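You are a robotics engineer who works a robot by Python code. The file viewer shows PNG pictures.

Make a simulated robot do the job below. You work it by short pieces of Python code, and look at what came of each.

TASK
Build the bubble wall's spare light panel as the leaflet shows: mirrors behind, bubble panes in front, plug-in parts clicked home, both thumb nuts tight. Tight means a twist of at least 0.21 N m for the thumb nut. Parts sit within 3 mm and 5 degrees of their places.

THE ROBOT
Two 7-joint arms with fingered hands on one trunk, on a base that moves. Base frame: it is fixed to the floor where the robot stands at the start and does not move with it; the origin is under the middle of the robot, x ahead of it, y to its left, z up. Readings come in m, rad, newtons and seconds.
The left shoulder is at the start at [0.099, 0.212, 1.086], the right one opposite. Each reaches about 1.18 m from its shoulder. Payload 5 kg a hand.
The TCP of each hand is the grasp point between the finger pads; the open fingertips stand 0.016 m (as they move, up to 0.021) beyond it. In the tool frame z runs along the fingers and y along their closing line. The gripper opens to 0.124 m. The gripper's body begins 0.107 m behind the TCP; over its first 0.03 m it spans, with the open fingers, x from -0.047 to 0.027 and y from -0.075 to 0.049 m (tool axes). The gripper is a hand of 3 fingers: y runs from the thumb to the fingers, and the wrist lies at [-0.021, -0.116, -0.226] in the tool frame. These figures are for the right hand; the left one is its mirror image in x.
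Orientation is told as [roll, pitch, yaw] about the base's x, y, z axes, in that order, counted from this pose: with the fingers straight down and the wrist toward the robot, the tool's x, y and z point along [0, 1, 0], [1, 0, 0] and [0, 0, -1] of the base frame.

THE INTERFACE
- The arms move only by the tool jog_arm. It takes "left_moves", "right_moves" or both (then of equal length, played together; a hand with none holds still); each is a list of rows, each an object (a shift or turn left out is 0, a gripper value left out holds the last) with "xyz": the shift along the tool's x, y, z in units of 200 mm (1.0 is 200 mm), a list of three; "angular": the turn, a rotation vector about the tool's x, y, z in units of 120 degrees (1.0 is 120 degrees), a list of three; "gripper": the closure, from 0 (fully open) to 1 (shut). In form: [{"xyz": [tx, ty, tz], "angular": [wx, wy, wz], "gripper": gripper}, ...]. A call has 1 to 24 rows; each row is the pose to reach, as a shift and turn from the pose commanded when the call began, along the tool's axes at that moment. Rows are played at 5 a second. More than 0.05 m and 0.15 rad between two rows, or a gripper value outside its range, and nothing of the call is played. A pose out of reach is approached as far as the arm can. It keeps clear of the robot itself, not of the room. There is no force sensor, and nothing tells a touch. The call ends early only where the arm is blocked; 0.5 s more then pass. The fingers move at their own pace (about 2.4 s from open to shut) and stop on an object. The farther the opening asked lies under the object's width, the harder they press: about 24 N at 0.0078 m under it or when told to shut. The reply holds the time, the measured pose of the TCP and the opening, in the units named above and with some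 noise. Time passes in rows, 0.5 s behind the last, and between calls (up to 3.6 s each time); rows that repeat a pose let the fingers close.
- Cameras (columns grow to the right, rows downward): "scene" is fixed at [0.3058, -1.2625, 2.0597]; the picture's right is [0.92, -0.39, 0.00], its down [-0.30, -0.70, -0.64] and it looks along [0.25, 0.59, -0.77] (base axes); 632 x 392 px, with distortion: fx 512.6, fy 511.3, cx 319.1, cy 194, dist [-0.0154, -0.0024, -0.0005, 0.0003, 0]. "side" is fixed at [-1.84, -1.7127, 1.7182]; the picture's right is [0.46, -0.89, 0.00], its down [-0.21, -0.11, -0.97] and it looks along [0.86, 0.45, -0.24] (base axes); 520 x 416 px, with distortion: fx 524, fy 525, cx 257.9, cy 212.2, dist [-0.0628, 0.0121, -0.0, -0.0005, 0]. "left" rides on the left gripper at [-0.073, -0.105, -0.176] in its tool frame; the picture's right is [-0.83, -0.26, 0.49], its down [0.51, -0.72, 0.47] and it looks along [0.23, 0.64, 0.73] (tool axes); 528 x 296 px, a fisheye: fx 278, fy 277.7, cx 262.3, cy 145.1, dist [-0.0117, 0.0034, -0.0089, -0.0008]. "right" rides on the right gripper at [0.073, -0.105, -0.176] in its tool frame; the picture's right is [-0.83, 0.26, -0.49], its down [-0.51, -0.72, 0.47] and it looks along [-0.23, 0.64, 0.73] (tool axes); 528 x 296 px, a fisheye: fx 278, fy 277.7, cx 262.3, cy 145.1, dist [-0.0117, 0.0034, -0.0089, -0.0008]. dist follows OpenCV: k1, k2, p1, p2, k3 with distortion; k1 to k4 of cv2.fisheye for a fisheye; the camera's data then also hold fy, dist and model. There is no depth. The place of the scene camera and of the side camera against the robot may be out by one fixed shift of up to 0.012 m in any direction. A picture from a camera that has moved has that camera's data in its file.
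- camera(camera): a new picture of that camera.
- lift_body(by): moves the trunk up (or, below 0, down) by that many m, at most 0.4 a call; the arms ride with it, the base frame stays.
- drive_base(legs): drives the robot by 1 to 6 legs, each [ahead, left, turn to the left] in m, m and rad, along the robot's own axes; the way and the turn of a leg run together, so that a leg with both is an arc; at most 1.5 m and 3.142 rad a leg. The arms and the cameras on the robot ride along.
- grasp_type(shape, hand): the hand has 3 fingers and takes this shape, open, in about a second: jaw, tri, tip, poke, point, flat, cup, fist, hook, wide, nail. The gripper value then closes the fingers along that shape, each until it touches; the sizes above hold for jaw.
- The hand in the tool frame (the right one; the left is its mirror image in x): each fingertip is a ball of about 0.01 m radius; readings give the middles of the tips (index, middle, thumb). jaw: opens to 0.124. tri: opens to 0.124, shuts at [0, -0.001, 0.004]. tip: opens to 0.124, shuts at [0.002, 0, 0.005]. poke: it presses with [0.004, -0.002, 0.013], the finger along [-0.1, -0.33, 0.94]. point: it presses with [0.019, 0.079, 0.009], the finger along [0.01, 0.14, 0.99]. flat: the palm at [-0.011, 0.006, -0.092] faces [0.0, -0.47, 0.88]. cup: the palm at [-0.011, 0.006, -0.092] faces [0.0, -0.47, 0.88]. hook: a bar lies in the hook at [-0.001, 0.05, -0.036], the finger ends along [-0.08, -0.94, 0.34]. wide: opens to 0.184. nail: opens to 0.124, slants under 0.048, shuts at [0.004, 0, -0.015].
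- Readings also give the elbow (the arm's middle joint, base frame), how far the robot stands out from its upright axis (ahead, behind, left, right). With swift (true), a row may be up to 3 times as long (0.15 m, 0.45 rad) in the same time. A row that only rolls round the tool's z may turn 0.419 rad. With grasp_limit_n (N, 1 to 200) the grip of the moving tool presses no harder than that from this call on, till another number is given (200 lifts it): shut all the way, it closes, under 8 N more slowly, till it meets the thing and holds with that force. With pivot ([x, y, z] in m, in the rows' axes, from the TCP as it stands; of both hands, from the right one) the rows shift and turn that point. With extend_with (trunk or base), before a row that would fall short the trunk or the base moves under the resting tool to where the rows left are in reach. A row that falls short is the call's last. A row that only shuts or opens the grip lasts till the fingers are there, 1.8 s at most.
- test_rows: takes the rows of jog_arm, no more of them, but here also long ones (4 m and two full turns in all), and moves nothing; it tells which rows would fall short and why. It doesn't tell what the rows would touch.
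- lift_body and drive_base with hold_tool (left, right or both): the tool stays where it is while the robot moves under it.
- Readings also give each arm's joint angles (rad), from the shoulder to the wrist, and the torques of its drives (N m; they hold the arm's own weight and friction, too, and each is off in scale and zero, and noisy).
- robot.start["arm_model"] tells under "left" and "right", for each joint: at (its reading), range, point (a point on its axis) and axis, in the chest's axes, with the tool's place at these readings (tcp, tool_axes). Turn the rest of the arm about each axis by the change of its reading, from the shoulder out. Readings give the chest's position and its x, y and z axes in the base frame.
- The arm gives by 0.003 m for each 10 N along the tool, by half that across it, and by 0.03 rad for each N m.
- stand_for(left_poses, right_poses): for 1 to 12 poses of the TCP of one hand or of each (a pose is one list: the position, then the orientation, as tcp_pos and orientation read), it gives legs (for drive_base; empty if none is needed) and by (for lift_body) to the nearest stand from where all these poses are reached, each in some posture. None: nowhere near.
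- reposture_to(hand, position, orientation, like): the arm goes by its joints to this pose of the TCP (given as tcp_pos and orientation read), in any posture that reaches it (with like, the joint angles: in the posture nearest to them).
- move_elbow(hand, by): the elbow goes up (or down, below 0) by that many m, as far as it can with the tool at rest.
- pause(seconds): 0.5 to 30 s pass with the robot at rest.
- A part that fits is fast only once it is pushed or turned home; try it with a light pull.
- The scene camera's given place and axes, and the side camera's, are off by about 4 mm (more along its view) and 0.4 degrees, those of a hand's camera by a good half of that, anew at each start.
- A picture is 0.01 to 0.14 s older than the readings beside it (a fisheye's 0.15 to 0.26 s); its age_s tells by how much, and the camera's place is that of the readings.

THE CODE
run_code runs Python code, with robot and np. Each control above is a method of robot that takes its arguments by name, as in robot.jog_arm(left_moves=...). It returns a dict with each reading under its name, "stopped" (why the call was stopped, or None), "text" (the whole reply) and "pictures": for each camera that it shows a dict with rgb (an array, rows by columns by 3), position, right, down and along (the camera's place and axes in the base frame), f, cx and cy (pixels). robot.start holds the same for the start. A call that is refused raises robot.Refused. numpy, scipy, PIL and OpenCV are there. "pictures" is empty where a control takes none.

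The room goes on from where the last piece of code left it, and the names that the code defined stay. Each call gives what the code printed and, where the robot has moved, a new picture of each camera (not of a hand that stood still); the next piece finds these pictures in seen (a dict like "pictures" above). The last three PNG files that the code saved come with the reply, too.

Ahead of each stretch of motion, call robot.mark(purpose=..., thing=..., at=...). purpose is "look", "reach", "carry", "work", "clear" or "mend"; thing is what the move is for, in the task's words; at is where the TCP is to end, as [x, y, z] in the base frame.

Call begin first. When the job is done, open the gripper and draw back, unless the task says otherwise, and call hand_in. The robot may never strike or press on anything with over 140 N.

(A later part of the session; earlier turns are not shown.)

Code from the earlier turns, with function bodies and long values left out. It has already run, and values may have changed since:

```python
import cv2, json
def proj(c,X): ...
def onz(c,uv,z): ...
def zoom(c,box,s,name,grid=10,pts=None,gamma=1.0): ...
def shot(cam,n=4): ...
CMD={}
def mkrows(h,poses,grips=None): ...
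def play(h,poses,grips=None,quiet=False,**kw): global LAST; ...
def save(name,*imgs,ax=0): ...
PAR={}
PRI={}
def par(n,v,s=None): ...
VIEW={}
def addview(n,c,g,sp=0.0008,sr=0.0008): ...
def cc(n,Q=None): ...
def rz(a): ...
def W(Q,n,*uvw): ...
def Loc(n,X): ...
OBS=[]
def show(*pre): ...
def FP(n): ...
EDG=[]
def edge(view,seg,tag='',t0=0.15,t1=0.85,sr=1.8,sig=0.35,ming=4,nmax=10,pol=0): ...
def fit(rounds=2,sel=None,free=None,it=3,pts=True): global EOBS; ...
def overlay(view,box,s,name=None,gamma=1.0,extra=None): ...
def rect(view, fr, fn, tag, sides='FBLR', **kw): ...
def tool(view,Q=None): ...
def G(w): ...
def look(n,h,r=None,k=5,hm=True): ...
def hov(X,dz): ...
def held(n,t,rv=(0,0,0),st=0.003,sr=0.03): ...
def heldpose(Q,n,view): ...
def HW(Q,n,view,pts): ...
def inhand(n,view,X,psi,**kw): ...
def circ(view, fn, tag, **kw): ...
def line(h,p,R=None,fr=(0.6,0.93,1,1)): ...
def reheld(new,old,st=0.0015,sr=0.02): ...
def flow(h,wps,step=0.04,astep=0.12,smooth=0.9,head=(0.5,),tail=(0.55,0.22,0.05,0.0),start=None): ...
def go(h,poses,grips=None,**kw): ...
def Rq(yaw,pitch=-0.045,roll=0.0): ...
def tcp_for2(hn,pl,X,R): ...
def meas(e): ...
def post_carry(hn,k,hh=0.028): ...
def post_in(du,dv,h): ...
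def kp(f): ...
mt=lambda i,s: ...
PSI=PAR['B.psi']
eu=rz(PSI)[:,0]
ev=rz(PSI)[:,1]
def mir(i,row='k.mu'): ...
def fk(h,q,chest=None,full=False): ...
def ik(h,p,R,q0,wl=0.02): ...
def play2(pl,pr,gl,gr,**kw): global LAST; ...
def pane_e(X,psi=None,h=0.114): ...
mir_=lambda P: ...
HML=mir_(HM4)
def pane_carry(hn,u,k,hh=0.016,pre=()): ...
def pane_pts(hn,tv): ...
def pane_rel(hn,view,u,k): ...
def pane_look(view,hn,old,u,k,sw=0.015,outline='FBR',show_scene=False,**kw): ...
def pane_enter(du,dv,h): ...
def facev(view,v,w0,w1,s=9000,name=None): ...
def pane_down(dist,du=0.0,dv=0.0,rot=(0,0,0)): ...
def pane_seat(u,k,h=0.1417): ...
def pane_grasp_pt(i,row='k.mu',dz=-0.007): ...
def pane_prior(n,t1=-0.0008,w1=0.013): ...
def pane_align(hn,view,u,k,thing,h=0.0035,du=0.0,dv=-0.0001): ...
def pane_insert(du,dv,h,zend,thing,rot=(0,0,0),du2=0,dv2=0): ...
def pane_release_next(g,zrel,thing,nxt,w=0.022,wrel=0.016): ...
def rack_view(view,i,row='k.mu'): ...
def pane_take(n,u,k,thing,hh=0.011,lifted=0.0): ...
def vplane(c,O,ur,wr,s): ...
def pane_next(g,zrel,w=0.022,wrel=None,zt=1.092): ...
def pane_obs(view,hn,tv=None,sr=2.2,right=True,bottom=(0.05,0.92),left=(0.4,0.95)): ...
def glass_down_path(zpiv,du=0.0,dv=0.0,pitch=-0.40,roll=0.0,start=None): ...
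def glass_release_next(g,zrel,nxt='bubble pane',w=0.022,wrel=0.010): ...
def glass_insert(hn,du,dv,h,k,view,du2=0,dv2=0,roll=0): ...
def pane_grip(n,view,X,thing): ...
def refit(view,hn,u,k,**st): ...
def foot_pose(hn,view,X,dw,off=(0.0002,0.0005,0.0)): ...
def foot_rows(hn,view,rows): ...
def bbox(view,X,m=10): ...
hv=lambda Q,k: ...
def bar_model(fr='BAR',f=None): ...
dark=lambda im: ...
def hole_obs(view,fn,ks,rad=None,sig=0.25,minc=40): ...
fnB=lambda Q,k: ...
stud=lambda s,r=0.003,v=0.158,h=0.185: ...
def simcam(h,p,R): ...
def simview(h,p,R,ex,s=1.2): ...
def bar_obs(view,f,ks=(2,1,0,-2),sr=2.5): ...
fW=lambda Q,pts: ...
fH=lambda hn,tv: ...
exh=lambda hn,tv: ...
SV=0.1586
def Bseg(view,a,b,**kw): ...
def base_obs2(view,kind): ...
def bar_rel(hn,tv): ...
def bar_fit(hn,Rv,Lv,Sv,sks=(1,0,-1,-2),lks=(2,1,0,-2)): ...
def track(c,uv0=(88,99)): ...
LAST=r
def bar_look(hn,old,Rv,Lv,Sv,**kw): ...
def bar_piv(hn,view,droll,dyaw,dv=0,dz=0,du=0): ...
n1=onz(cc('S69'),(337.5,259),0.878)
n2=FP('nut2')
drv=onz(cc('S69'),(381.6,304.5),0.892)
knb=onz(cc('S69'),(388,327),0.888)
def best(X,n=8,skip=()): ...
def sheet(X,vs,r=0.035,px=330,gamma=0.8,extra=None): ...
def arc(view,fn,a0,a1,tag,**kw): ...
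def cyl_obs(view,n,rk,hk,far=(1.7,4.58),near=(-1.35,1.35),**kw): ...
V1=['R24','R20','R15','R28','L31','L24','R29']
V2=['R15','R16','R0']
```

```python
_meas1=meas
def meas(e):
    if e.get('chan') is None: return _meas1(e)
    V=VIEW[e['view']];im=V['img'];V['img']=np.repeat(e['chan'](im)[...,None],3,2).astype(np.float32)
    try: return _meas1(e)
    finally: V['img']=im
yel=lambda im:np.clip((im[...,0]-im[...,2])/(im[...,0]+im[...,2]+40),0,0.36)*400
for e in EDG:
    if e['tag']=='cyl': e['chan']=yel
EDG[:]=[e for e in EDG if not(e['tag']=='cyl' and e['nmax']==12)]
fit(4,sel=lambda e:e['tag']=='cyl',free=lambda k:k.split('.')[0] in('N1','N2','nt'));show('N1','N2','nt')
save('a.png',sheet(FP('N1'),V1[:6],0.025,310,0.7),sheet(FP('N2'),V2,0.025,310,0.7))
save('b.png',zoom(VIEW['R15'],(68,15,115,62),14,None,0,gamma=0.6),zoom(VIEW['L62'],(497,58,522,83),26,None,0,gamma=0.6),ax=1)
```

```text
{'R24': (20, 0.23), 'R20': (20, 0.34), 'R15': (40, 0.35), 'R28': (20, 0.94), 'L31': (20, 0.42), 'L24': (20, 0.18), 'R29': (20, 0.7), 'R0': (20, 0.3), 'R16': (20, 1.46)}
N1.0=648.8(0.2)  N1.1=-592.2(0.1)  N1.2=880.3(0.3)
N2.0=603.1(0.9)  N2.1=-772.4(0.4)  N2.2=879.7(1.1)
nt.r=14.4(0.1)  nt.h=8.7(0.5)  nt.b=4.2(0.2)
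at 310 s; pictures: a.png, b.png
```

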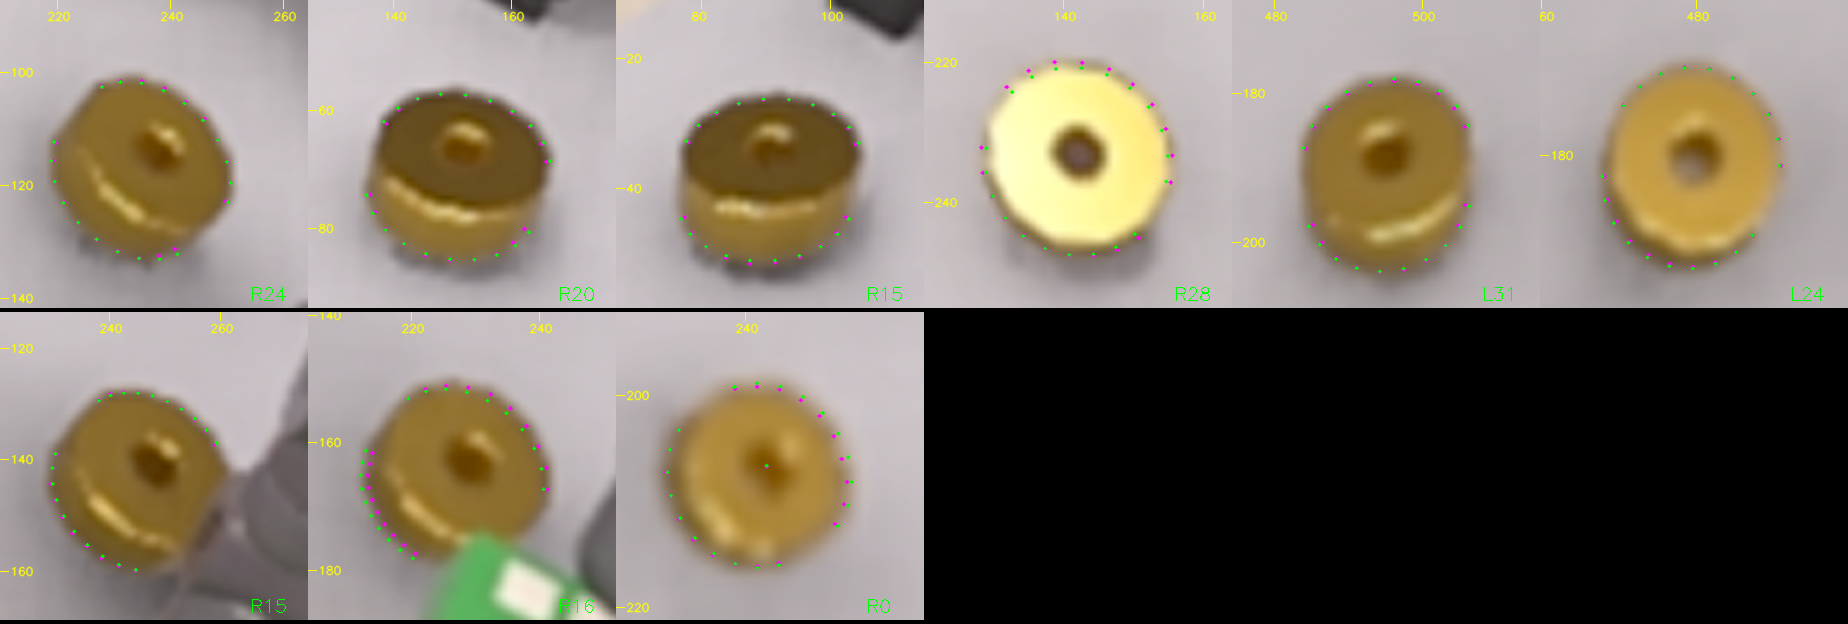

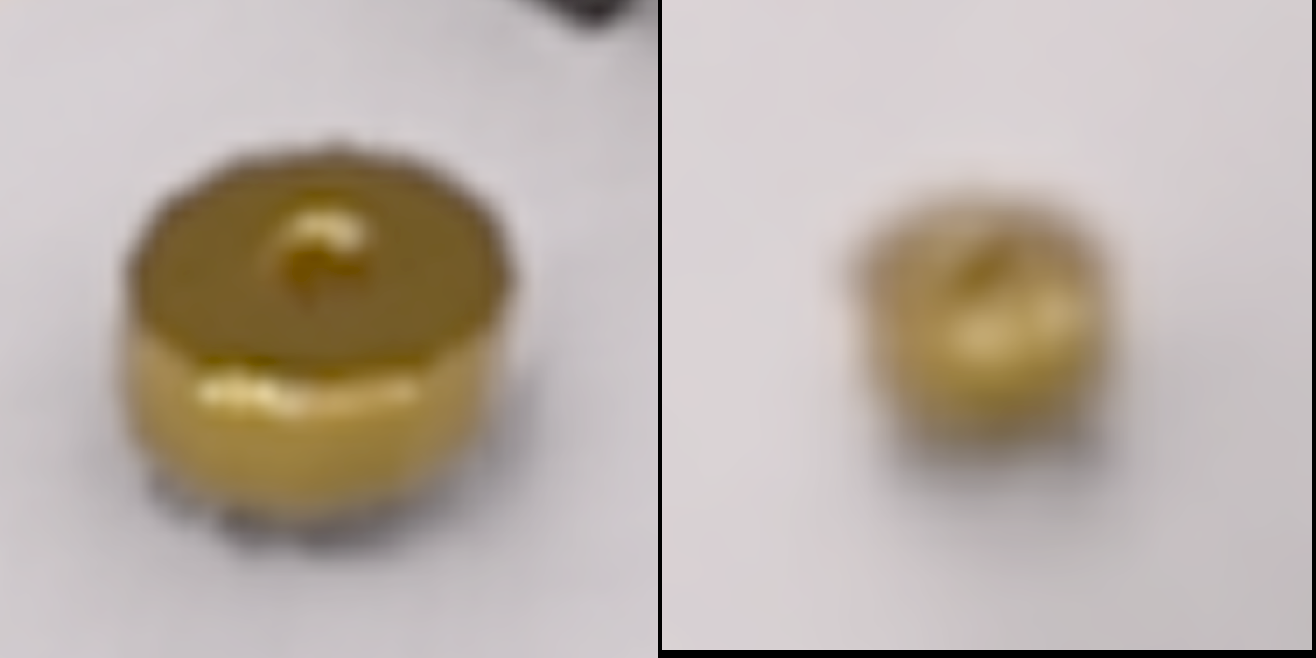

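```python
def tr(h,poses):
    t=robot.test_rows(**{h+'_moves':mkrows(h,poses)})['text'];return t.split('\n'+h+' fingertips')[0][:420]
for s in(1,-1):
    X=W(PAR,'B',0,s*SV,0.195)
    print(s,'pos',tr('right',[(X,Rq(y,0)) for y in np.arange(0,3.01,0.25)]))
    print(s,'neg',tr('right',[(X,Rq(y,0)) for y in np.arange(0,-3.01,-0.25)]))
cS=cc('S69');a=onz(cS,(331,139),0.853);print('leaflet foot',Loc('B',a))
for z in(1.0,1.03,1.06,1.09): print(z,Loc('B',onz(cS,(381,73),z)))
print([j['range'] for j in robot.start['arm_model']['right']['joints']] if 'joints' in robot.start['arm_model']['right'] else robot.start['arm_model']['right'].keys())
```

```text
1 pos right hand would fall short: row 12, 13 (row 12: joint 2 at its end (1 is at the shoulder); short by 0.003 m and 0.192 rad; another posture of the arm reaches the last pose; with extend_with the robot looks for a place from which the rows are in reach)
1 neg right hand would fall short: row 5, 6, 7, 8, 9, 10, 11, 12, 13 (row 5: joint 2, 6 at its end (1 is at the shoulder); short by 0.0 m and 0.227 rad; another posture of the arm reaches the last pose; with extend_with the robot looks for a place from which the rows are in reach)
-1 pos every row is in reach
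-1 neg right hand would fall short: row 12, 13 (row 12: joint 2, 7 at its end (1 is at the shoulder); short by 0.002 m and 0.157 rad; another posture of the arm reaches the last pose; with extend_with the robot looks for a place from which the rows are in reach)
leaflet foot [ 0.0792  0.1633 -0.0201]
1.0 [0.2804 0.2882 0.1269]
1.03 [0.2656 0.2505 0.1569]
1.06 [0.2508 0.2127 0.1869]
1.09 [0.236  0.1749 0.2169]
dict_keys(['at', 'range', 'point', 'axis', 'slides', 'tcp', 'tool_axes'])
at 310 s; pictures: scene, side
```

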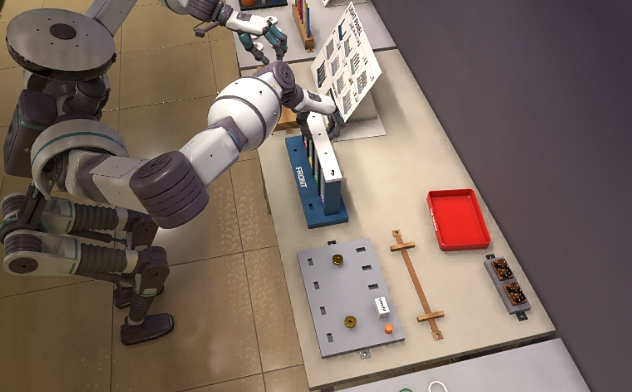

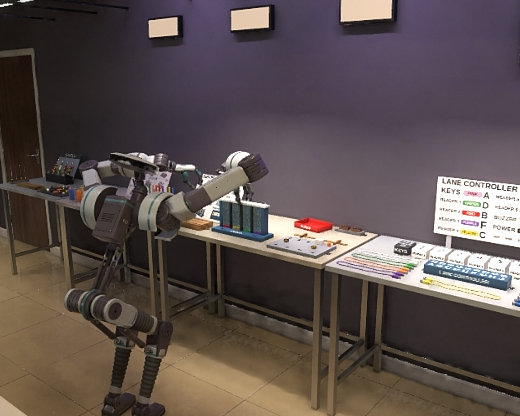

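```python
p0,Rc=CMD['right'];a=hov(p0,0.002)
robot.mark(purpose='clear',thing='top bar',at=[float(x) for x in a])
r=play('right',[(a,Rc)]*2,[None,G(0.056)])
RN=Rq(0,-0.03)
def nut_g(n): return np.r_[FP(n)[:2],0.8824]+0.0035*ev-0.001*eu
g=nut_g('N1')
b=hov(a,0.05);c_=W(PAR,'B',-0.015,-0.21,0.218);d=hov(g,0.11)+0.012*ev
pr=flow('right',[(b,Rc),(c_,RN),(d,RN),(hov(g,0.04),RN),(hov(g,0.016),RN,0.5)],step=0.04,head=(0.35,0.75),tail=(0.55,0.22,0.05,0,0),smooth=0.8)
PL=W(PAR,'B',-0.115,0.39,0.235);RPL=Rq(-0.62,-0.47)
pl=flow('left',[(PL,RPL)],step=0.02,astep=0.05)
print(len(pr),len(pl),np.round([Loc('B',p) for p,R in pr],3).tolist())
robot.mark(purpose='reach',thing='thumb nut',at=[float(x) for x in g])
r=play2(pl,pr,[None],[G(0.056)]*4+[G(0.040)])
look('R65','right',hm=False);look('L63','left',hm=False)
cyl_obs('R65','N1','nt.r','nt.h',far=(2.9,4.58),near=(-1.35,0.3),chan=yel,sr=3)
fit(3,sel=lambda e:e['view']=='R65',free=lambda k:k.startswith('R65.'));show('R65')
p,R=tool('R65');print('nut top in tool',np.round(R.T@(FP('N1')-p)*1e3,1),'tool-cmd',p-CMD['right'][0],r['right_fingertips'])
save('a.png',overlay('R65',(200,160,320,280),7,gamma=0.8))
```

```text
right t 311.8 stop None pos [ 0.7309 -0.2793  1.0417] err mm [ 0.6 -0.4  0.5] rot err [ 0.    -0.003 -0.003] open 0.0553
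   q [0.014, 2.206, 0.78, 2.044, 1.412, -1.114, 1.229] tq [29.04, 10.23, 13.47, -9.44, -1.4, 0.79, -0.14]
19 10 [[0.001, 0.003, 0.181], [0.001, -0.002, 0.204], [-0.001, -0.026, 0.218], [-0.004, -0.063, 0.218], [-0.006, -0.1, 0.218], [-0.009, -0.137, 0.218], [-0.012, -0.174, 0.218], [-0.015, -0.209, 0.211], [-0.018, -0.237, 0.19], [-0.02, -0.263, 0.163], [-0.022, -0.288, 0.136], [-0.024, -0.305, 0.105], [-0.024, -0.313, 0.07], [-0.024, -0.316, 0.042], [-0.024, -0.317, 0.03], [-0.024, -0.317, 0.026], [-0.024, -0.317, 0.025], [-0.024, -0.317, 0.025], [-0.024, -0.317, 0.025]]
left t 315.7 stop None pos [0.6826 0.1234 1.1079] err mm [-1.9  0.4 -0.2] rot err [ 0.002 -0.002 -0.004] open 0.0305
   q [2.534, 1.171, -1.559, 2.176, 1.529, -0.681, 0.365] tq [25.5, -5.91, 6.73, -9.29, 0.35, 3.06, 0.26]
right t 315.7 stop None pos [ 0.6479 -0.5879  0.8981] err mm [-0.5  0.7 -0.3] rot err [-0.002  0.     0.005] open 0.0433
   q [0.183, 1.415, 0.618, 1.972, 1.182, -1.185, 0.522] tq [17.49, 22.14, 16.41, 4.26, -0.76, 1.17, -0.18]
{'R65': (20, 0.34)}
R65.p0=-0.6(0.4)  R65.r0=0.2(0.8)  R65.p1=0.3(0.3)  R65.r1=0.3(0.8)  R65.p2=-0.5(0.5)  R65.r2=-0.1(0.8)
nut top in tool [-4.8  1.6 17.9] tool-cmd [-0.0009  0.0015 -0.0003] [[0.0084, 0.0298, 0.0045], [-0.0158, 0.0297, 0.004], [0.0002, -0.0322, 0.0025]]
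at 316 s; pictures: scene, right, left, side, a.png
```

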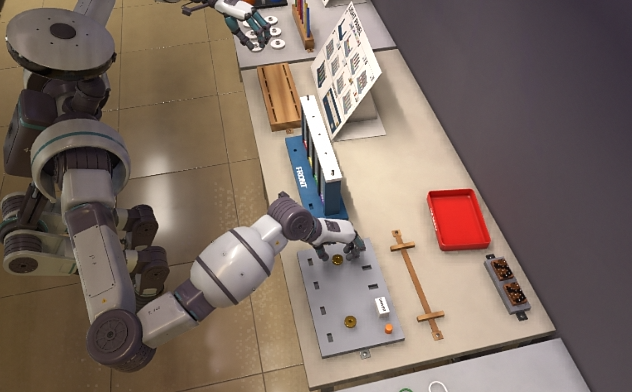

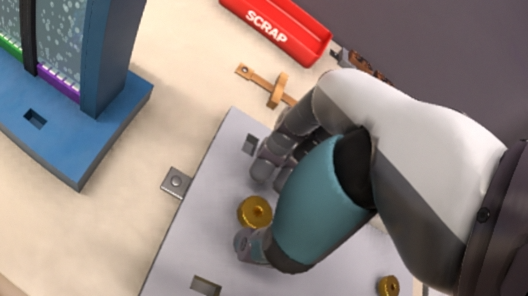

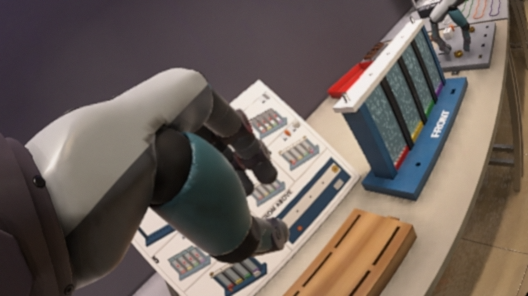

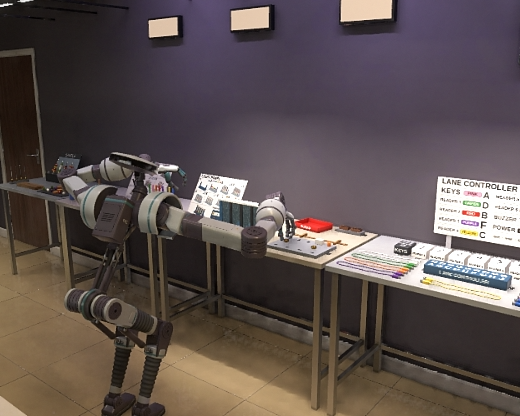

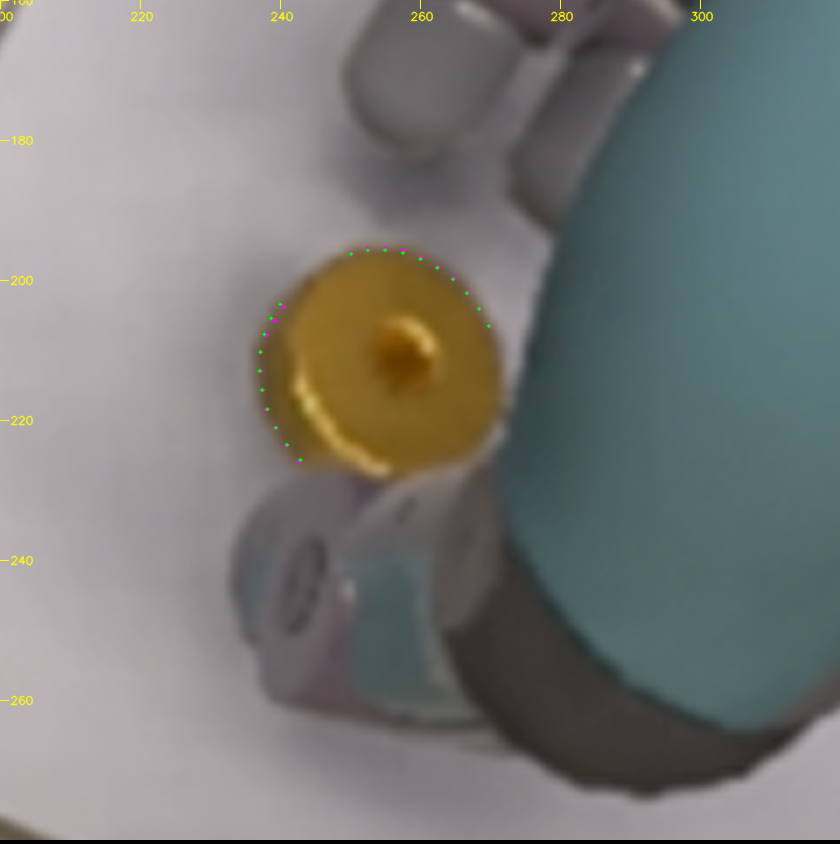

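```python
print(LAST['chest position'],LAST['chest axes'],LAST['right_elbow'])
p0,Rc=CMD['right'];g=p0+[0,0,-0.0167]-0.0008*ev+0.0008*eu
robot.mark(purpose='reach',thing='thumb nut',at=[float(x) for x in g])
r=play('right',line('right',g,fr=(0.4,0.8,0.97,1,1))+[(g,Rc)]*2,[G(0.04),G(0.04),G(0.037),G(0.034),G(0.034),1,1],grasp_limit_n=14);print(r['right_fingertips'])
look('R66','right',hm=False)
inhand('hn','R66',FP('N1'),PSI,st=0.002,sr=0.02)
def nut_obs(view,hn,tv=None,far=(2.9,4.3),near=(-1.35,0.2),sr=3,**kw):
    tv=tv or view
    def top(Q): p,R=heldpose(Q,hn,tv);return p,Q['nt.r'],R
    def bot(Q): p,R=heldpose(Q,hn,tv);return p-R[:,2]*Q['nt.h'],Q['nt.r'],R
    if far: arc(view,top,*far,'cyl',chan=yel,sr=sr,**kw)
    if near: arc(view,bot,*near,'cyl',chan=yel,sr=sr,**kw)
def nut_model(hn,tv):
    t=np.linspace(0,2*np.pi,17);ex=[]
    for r_,z in((PAR['nt.r'],0),(0.0042,0)):
        P_=HW(PAR,hn,tv,np.c_[r_*np.cos(t),r_*np.sin(t),z+0*t]);ex+=list(zip(P_,P_[1:]))
    return ex
show('hn')
save('a.png',zoom(VIEW['R66'],(220,160,300,250),9,None,20,gamma=0.8),overlay('R66',(220,160,300,250),9,gamma=0.8,extra=nut_model('hn','R66')),ax=1)
```

```text
[0.0832, 0.0, 1.1028] [[0.81, 0.0, -0.5865], [0.0, 1.0, 0.0], [0.5865, 0.0, 0.81]] [0.1026, -0.6875, 1.0308]
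right t 318.2 stop None pos [ 0.6489 -0.5895  0.884 ] err mm [-0.2  0.   2.3] rot err [-0.002  0.001  0.005] open 0.0275
   q [0.175, 1.41, 0.597, 1.97, 1.166, -1.161, 0.525] tq [14.89, 22.29, 13.58, 2.58, -0.51, 0.9, -0.2]
[[0.0092, 0.0215, 0.0038], [-0.016, 0.0236, 0.004], [0.0009, -0.0184, 0.0021]]
hn.t0=-3.0(0.0)  hn.w0=0.0(0.0)  hn.t1=0.3(0.0)  hn.w1=0.0(0.0)  hn.t2=3.6(0.0)  hn.w2=0.0(0.0)
at 318 s; pictures: scene, right, side, a.png
```

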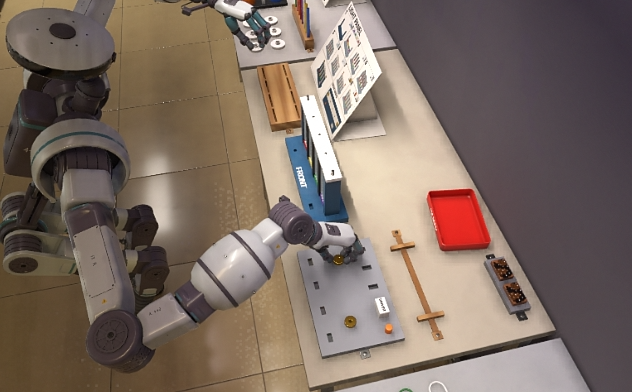

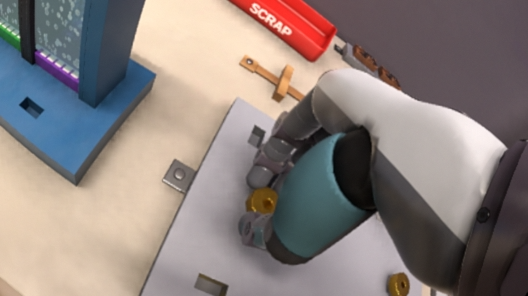

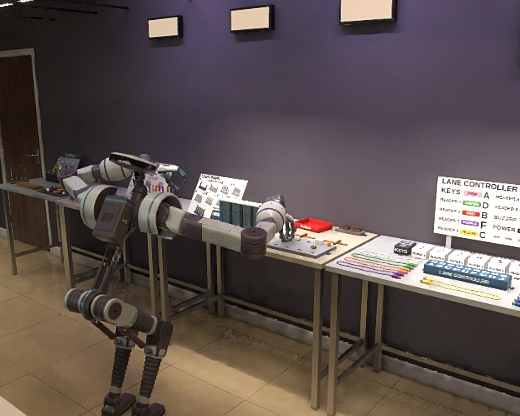

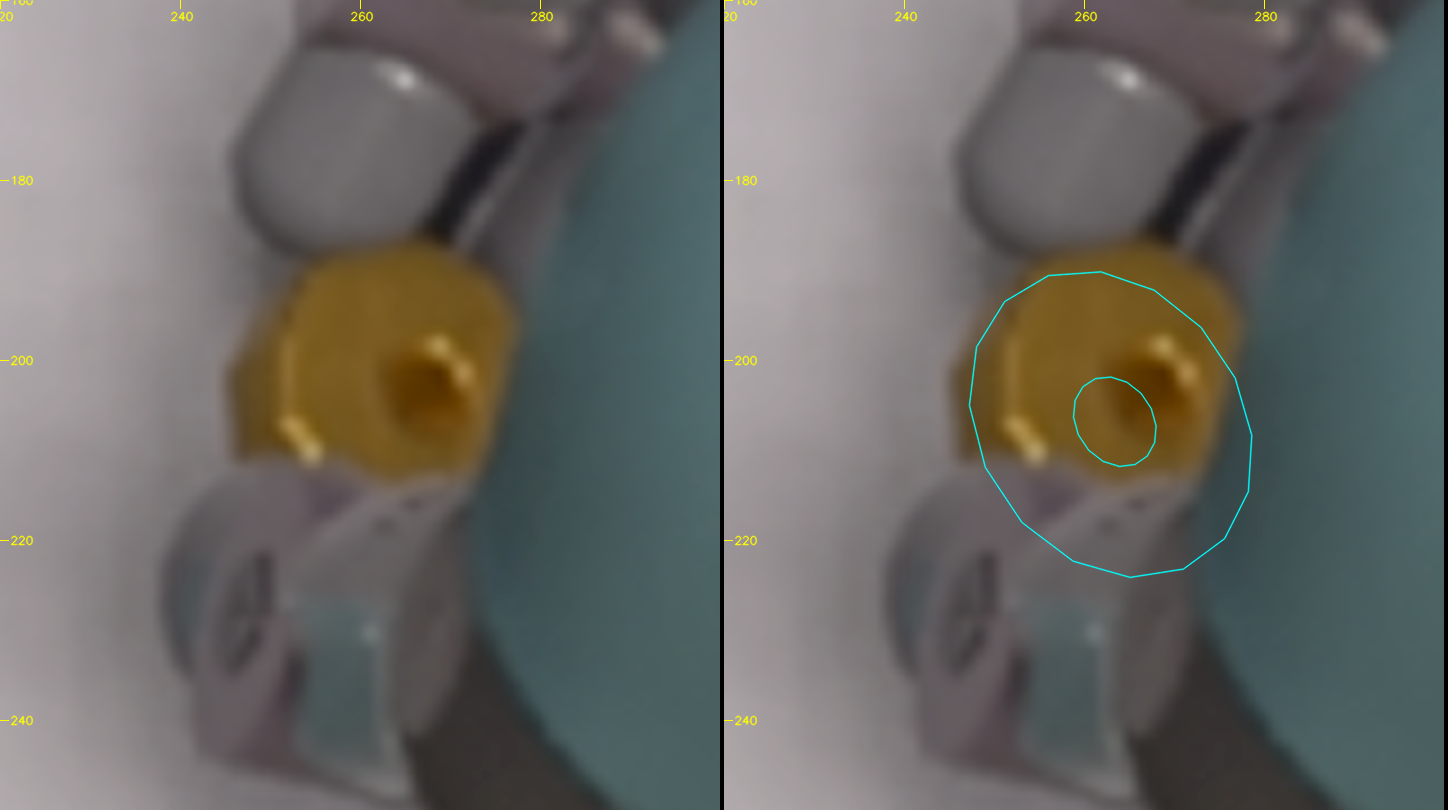

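```python
print({k:round(float(v),4) for k,v in PAR.items() if k.split('.')[0] in('t','T')})
def base_right_obs(view):
    f,l,bk=(lambda Q:Q['b.f']),(lambda Q:Q['b.l']),(lambda Q:Q['b.b']);U,O=(lambda Q:Q['b.eu']),(lambda Q:Q['b.eo'])
    Bseg(view,lambda Q:(f(Q),-0.1,-Q['b.t']),lambda Q:(f(Q),-l(Q),-Q['b.t']),t0=0.05,t1=0.95,nmax=10)
    Bseg(view,lambda Q:(f(Q),-l(Q),-Q['b.t']),lambda Q:(bk(Q),-l(Q),-Q['b.t']),t0=0.05,t1=0.95,nmax=10)
    Bseg(view,lambda Q:(f(Q),-l(Q),0),lambda Q:(bk(Q),-l(Q),0),t0=0.05,t1=0.95,nmax=10)
    Bseg(view,lambda Q:(U(Q),-O(Q),0.03),lambda Q:(U(Q),-O(Q),0.07),t0=0.05,t1=0.95,nmax=8)
    n0=len(EDG);rect(view,'B',lambda Q:(Q['b.cu']-Q['b.su'],Q['b.cu']+Q['b.su'],Q['b.cv']-Q['b.sv'],Q['b.cv']+Q['b.sv'],0),'sock',t0=0.25,t1=0.75,sr=1.8,nmax=4)
    for e in EDG[n0:]: e['polys']=[]
for v in('R65','R66'): base_right_obs(v)
cyl_obs('R66','N2','nt.r','nt.h',chan=yel,far=(2.2,4.58));cyl_obs('R65','N2','nt.r','nt.h',chan=yel,near=None,far=(2.2,4.3))
fit(3,sel=lambda e:e['view'] in('R65','R66') or e['tag']=='cyl',free=lambda k:k.split('.')[0] in('R65','R66','N1','N2','nt'));show('R65','R66','N1','N2','nt')
print(tool('R66')[0],tool('R65')[0])
addview('S70',shot('scene',6),'scene');look('L64','left',hm=False)
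save('a.png',overlay('R66',(0,0,420,296),3,gamma=0.8))
save('b.png',zoom(VIEW['S70'],(315,235,365,275),18,None,20,gamma=0.7),zoom(VIEW['L64'],(430,20,490,75),13,None,20,gamma=0.7),ax=1)
```

```text
{'T.x': 0.6332, 'T.y': -0.6883, 'T.z': 0.8663, 'T.psi': -0.178, 't.u': 0.104, 't.v': 0.1553, 't.t': 0.0002}
{'R24': (20, 0.25), 'R20': (20, 0.34), 'R15': (40, 0.24), 'R28': (20, 0.98), 'L31': (20, 0.48), 'L24': (20, 0.12), 'R29': (20, 0.74), 'R0': (20, 0.23), 'R16': (20, 1.77), 'R65': (78, 0.13), 'R66': (69, 0.12)}
R65.p0=-0.4(0.2)  R65.r0=0.1(0.7)  R65.p1=0.3(0.2)  R65.r1=0.3(0.8)  R65.p2=-0.2(0.3)  R65.r2=-0.3(0.7)
R66.p0=-0.6(0.2)  R66.r0=0.4(0.7)  R66.p1=0.9(0.2)  R66.r1=0.3(0.8)  R66.p2=-0.2(0.3)  R66.r2=0.6(0.7)
N1.0=648.9(0.2)  N1.1=-592.3(0.1)  N1.2=880.4(0.2)
N2.0=602.3(0.4)  N2.1=-771.9(0.3)  N2.2=880.7(0.5)
nt.r=14.3(0.1)  nt.h=9.0(0.4)  nt.b=4.2(0.2)
[ 0.6483 -0.5882  0.8836] [ 0.6478 -0.5872  0.8985]
at 318 s; pictures: a.png, b.png
```

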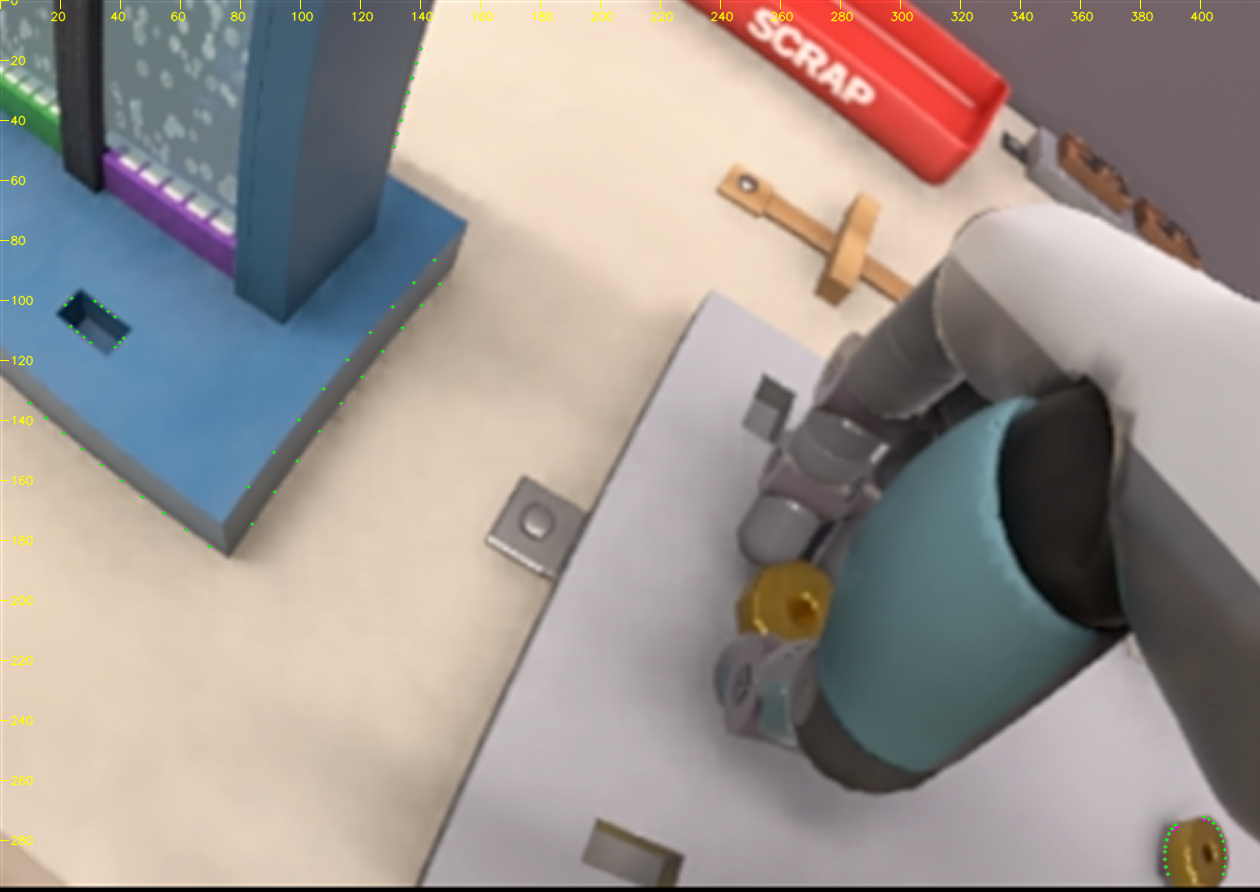

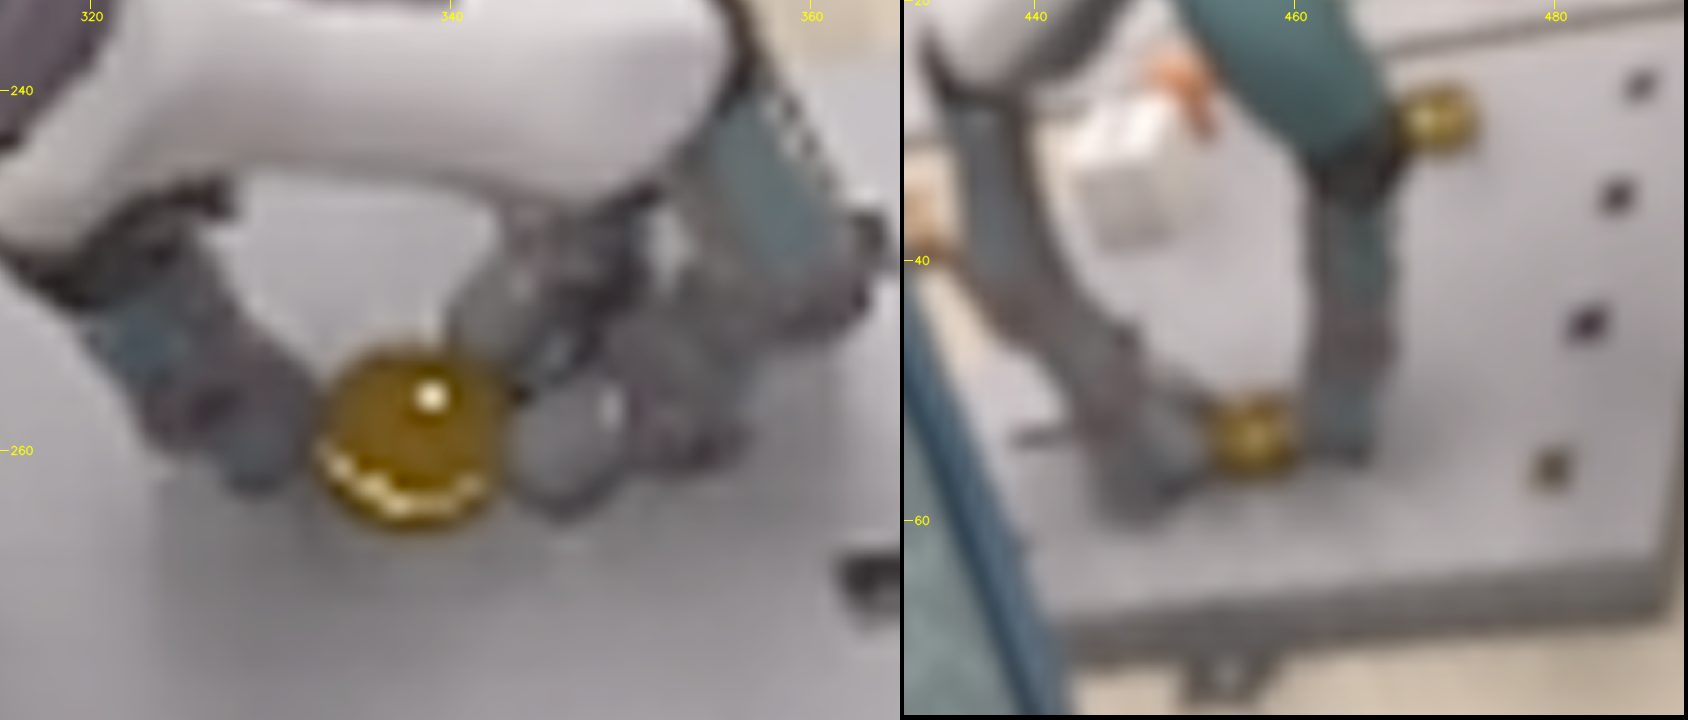

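```python
held('hn',[-0.0035,0.0035,0.003],st=0.002,sr=0.02);nut_obs('R66','hn',far=(3.0,4.0),near=(-1.35,-0.2))
PRI['hn.t2']=(0.003,0.0005);fit(3,sel=lambda e:e['view']=='R66',free=lambda k:k.startswith('hn.'));show('hn')
p0,Rc=CMD['right'];RS=Rq(0.3,-0.03);ST=0.187
tp=tcp_for2('hn',(0,0,-0.012),W(PAR,'B',0,SV,ST+0.006),RS);zt=tp[2]+0.018
b=W(PAR,'B',-0.02,-0.29,0.17);c_=W(PAR,'B',-0.015,-0.21,0);c_[2]=zt
ps=flow('right',[(hov(p0,0.03),Rc,0.45),(b,Rc),(c_,Rc),(np.r_[tp[:2]-0.02*ev[:2],zt],RS),(hov(tp,0.006),RS,0.5),(tp,RS,0.3)],step=0.044,head=(0.3,0.7),tail=(0.55,0.22,0.05,0,0),smooth=0.8)
print(len(ps),np.round([Loc('B',p) for p,R in ps],3).tolist(),tr('right',ps[:24]))
assert len(ps)<=24
robot.mark(purpose='carry',thing='thumb nut',at=[float(x) for x in tp])
r=go('right',ps);print(r['right_fingertips'])
look('R67','right',hm=False);look('L65','left',hm=False);addview('S71',shot('scene',6),'scene')
reheld('hn2','hn',0.002,0.03);X=heldpose(PAR,'hn2','R67')[0]
exs=nut_model('hn2','R67')+stud(1,v=SV,h=ST)
save('a.png',sheet(X,['R67','L65','S71'],0.05,600,0.8),sheet(X,['R67','L65','S71'],0.05,600,0.8,extra=exs))
```

```text
{'R66': (86, 0.15)}
hn.t0=-4.8(0.3)  hn.w0=-2.2(19.5)  hn.t1=4.7(0.5)  hn.w1=-4.7(19.3)  hn.t2=2.9(0.5)  hn.w2=0.0(20.0)
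22 [[-0.023, -0.317, 0.014], [-0.023, -0.317, 0.029], [-0.023, -0.313, 0.058], [-0.022, -0.305, 0.098], [-0.021, -0.296, 0.14], [-0.019, -0.277, 0.175], [-0.017, -0.245, 0.201], [-0.015, -0.208, 0.22], [-0.014, -0.168, 0.226], [-0.013, -0.125, 0.226], [-0.012, -0.082, 0.226], [-0.011, -0.04, 0.226], [-0.01, 0.003, 0.226], [-0.008, 0.046, 0.226], [-0.007, 0.088, 0.226], [-0.006, 0.128, 0.224], [-0.006, 0.153, 0.217], [-0.006, 0.162, 0.211], [-0.006, 0.162, 0.208], [-0.006, 0.162, 0.208], [-0.006, 0.162, 0.208], [-0.006, 0.162, 0.208]] every row is in reach
right t 323.0 stop None pos [ 0.7516 -0.1211  1.0812] err mm [ 0.4 -0.1  0.3] rot err [0.005 0.004 0.002] open 0.0261
   q [-0.108, 2.416, 0.988, 1.946, 1.546, -1.014, 1.086] tq [34.31, 5.48, 13.39, -11.02, -1.21, 0.92, -0.17]
[[0.0087, 0.0197, 0.0046], [-0.016, 0.0225, 0.0057], [0.0008, -0.0189, 0.0021]]
at 323 s; pictures: scene, right, side, a.png
```

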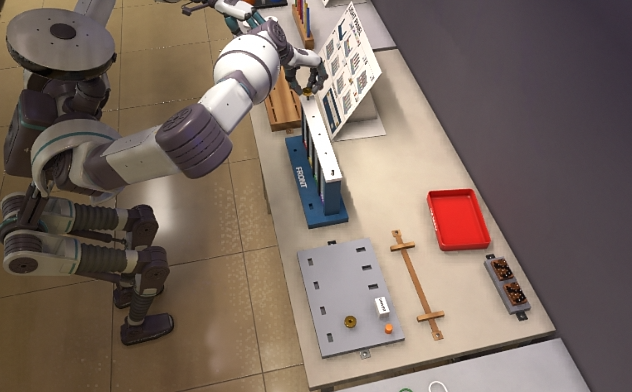

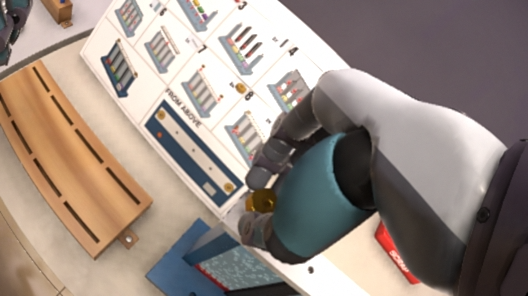

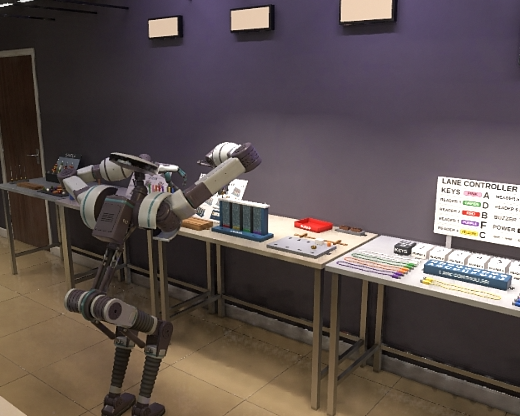

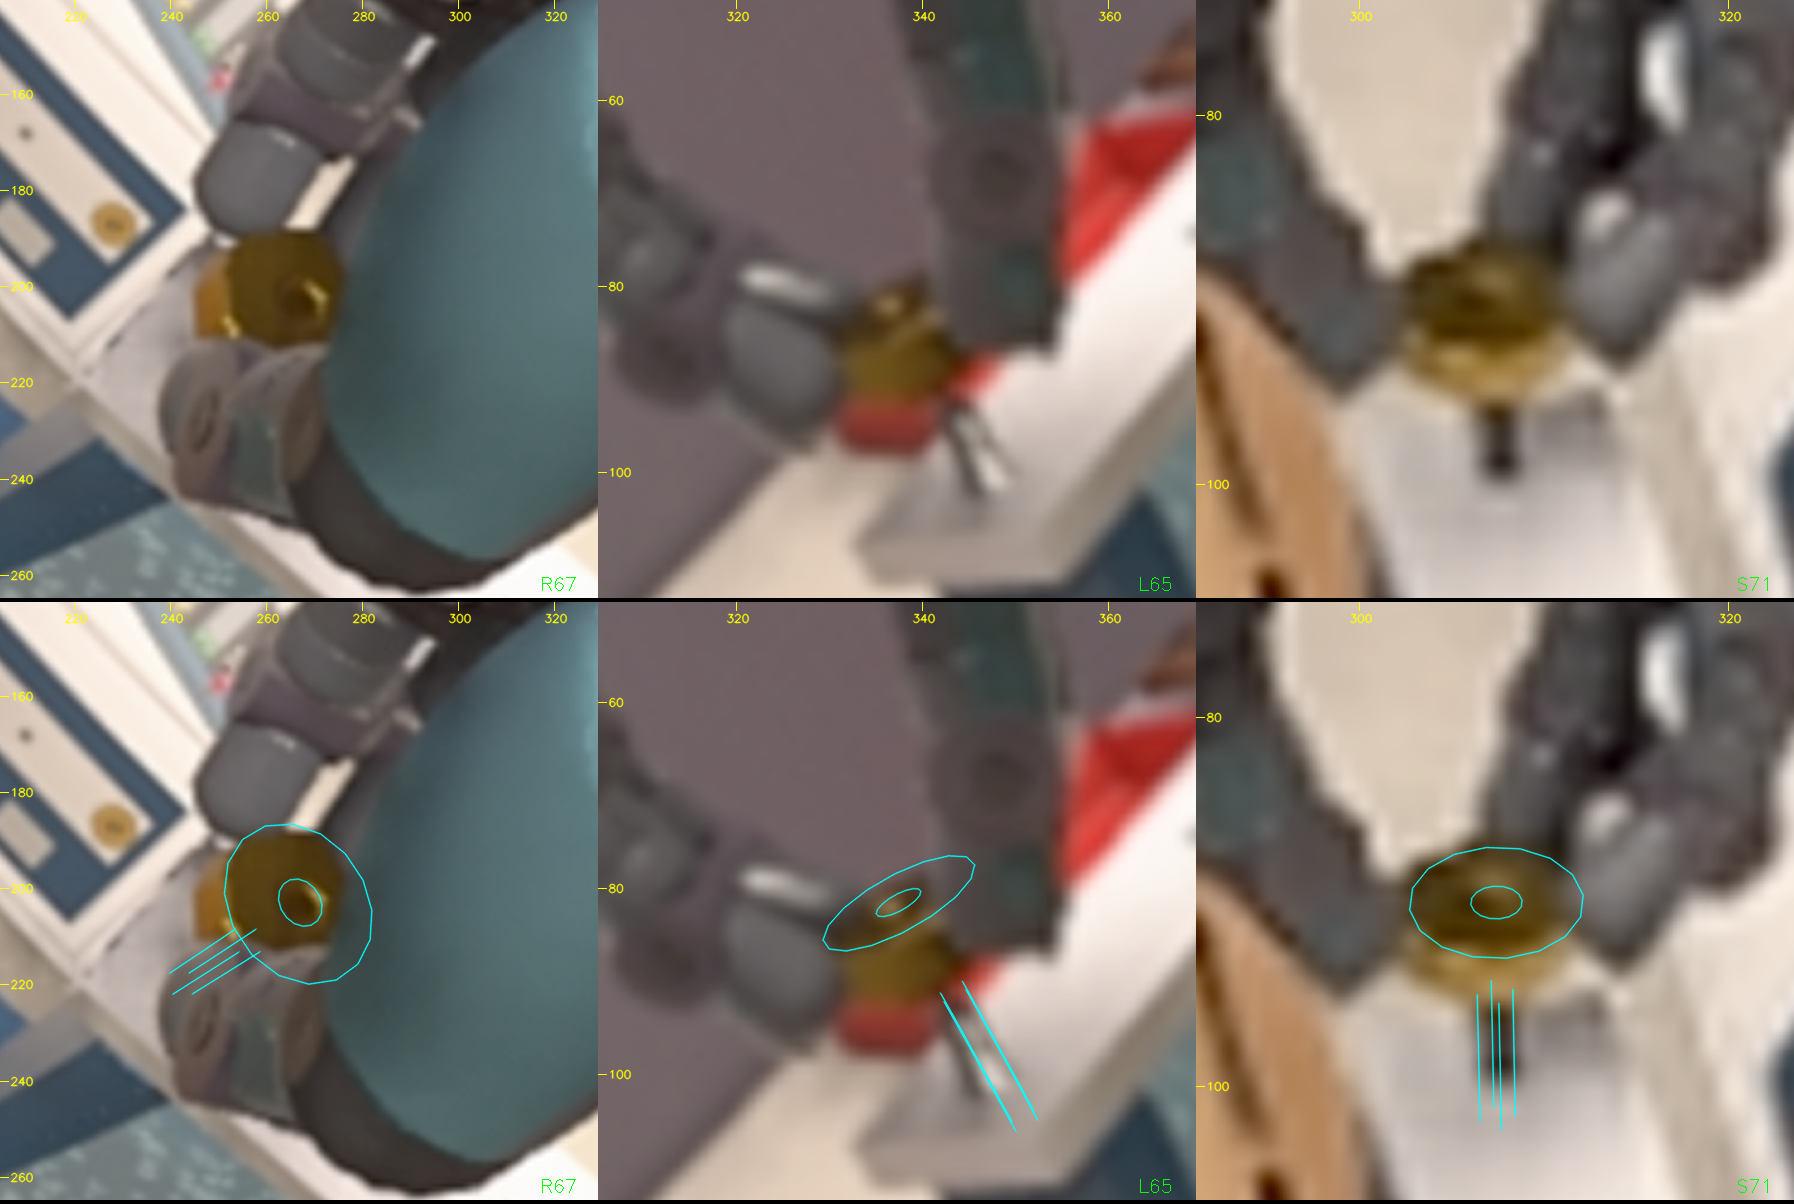

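```python
X=W(PAR,'B',0.0005,-0.0001,0.1705);par('BS.x',X[0],0.0007);par('BS.y',X[1],0.0007);par('BS.z',X[2],0.0005);par('BS.psi',PSI-0.002,0.003)
def stud_obs(view,s,w0=0.173,w1=0.185,sr=1.6):
    d=rz(PSI).T@(cc(view)['position']-W(PAR,'B',0,s*SV,0.18));n=np.array([-d[1],d[0]])/np.hypot(*d[:2])
    par(view+'sr.r',0.003,0.0005)
    for sg in(-1,1):
        edge(view,lambda Q,sg=sg:W(Q,'B',[(sg*n[0]*Q[view+'sr.r'],s*SV+sg*n[1]*Q[view+'sr.r'],w) for w in(w0,w1)]),'stud',t0=0.05,t1=0.95,sr=sr,nmax=5);EDG[-1]['polys']=[]
def BSseg(view,pts,**kw):
    edge(view,lambda Q:W(Q,'BS',[(a*Q['br.u'],b*Q['br.l'],c*0.0105) for a,b,c in pts]),'bs',**kw);EDG[-1]['polys']=[]
base_obs2('L65','L');stud_obs('L65',1,0.173,0.183)
BSseg('L65',[(-1,-1,0),(-1,1,0)],t0=0.1,t1=0.8);BSseg('L65',[(1,-1,0),(1,1,0)],t0=0.1,t1=0.7)
f,l=(lambda Q:Q['b.f']),(lambda Q:Q['b.l']);U,O,H=(lambda Q:Q['b.eu']),(lambda Q:Q['b.eo']),(lambda Q:Q['b.eh'])
Bseg('R67',lambda Q:(f(Q),l(Q),0),lambda Q:(0.04,l(Q),0),t0=0.08,t1=0.95,nmax=10)
Bseg('R67',lambda Q:(f(Q),l(Q),0),lambda Q:(f(Q),0.14,0),t0=0.1,t1=0.95,nmax=6)
Bseg('R67',lambda Q:(-U(Q),O(Q),0.02),lambda Q:(-U(Q),O(Q),0.13),t0=0.05,t1=0.95,nmax=10)
Bseg('R67',lambda Q:(U(Q),O(Q),0.02),lambda Q:(U(Q),O(Q),0.1),t0=0.05,t1=0.95,nmax=10)
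BSseg('R67',[(-1,0.4,0),(-1,0.75,0)],nmax=8);
hole_obs('R67',lambda Q,k:W(Q,'BS',0,hv(Q,k),0),(1,));hole_obs('S71',lambda Q,k:W(Q,'BS',0,hv(Q,k),0),(1,0,-1),rad=2.5,sig=0.25)
BSseg('S71',[(-1,-1,0),(-1,1,0)],t0=0.05,t1=0.8,sr=1.2);BSseg('S71',[(1,-1,0),(1,1,0)],t0=0.05,t1=0.6,sr=1.2)
nut_obs('R67','hn2',far=(3.0,4.3),near=(-1.35,-0.2),sr=2)
nut_obs('L65','hn2','R67',far=None,near=(-1.2,0.3),sr=1.5,nmax=6)
nut_obs('S71','hn2','R67',far=(1.7,4.58),near=(-1.35,1.35),sr=1.3)
def nut_fit(hn,vs,s):
    fit(3,sel=lambda e:e['view'] in vs,free=lambda k:k.split('.')[0] in vs+[hn,'BS']+[v+'sr' for v in vs]);show(hn,'BS',*vs[:2])
    p,R=heldpose(PAR,hn,vs[0]);q=Loc('B',p-R[:,2]*0.012)-[0,s*SV,ST]
    print('nut foot rel',np.round(q*1e3,1),'axis',np.round(rz(PSI).T@R[:,2],3),'tool-cmd',np.round((tool(vs[0])[0]-CMD['right'][0])*1e3,1))
    save('a.png',sheet(p,vs,0.04,600,0.8));return q
q=nut_fit('hn2',['R67','L65','S71'],1)
save('b.png',overlay('R67',(130,180,340,296),5,gamma=0.8),overlay('L65',(320,0,480,210),4,gamma=0.8),ax=1)
```

```text
{'R67': (62, 0.28), 'S71': (36, 0.26), 'L65': (82, 0.38)}
hn2.t0=-4.1(0.3)  hn2.w0=5.4(27.3)  hn2.t1=2.9(0.6)  hn2.w1=-1.8(27.3)  hn2.t2=2.4(0.7)  hn2.w2=-0.0(30.0)
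BS.x=728.6(0.2)  BS.y=-281.6(0.3)  BS.z=1044.0(0.3)  BS.psi=-183.0(2.1)
R67.p0=-0.2(0.4)  R67.r0=-0.1(0.7)  R67.p1=0.2(0.3)  R67.r1=-0.1(0.8)  R67.p2=-0.6(0.5)  R67.r2=-0.1(0.8)
L65.p0=-0.6(0.4)  L65.r0=-1.0(0.6)  L65.p1=-0.1(0.4)  L65.r1=0.5(0.7)  L65.p2=0.7(0.4)  L65.r2=-0.8(0.7)  L65sr.r=3.1(0.3)
nut foot rel [-1.5  0.6  6.1] axis [ 0.002 -0.012  1.   ] tool-cmd [ 0.6  0.3 -0.3]
at 323 s; pictures: a.png, b.png
```

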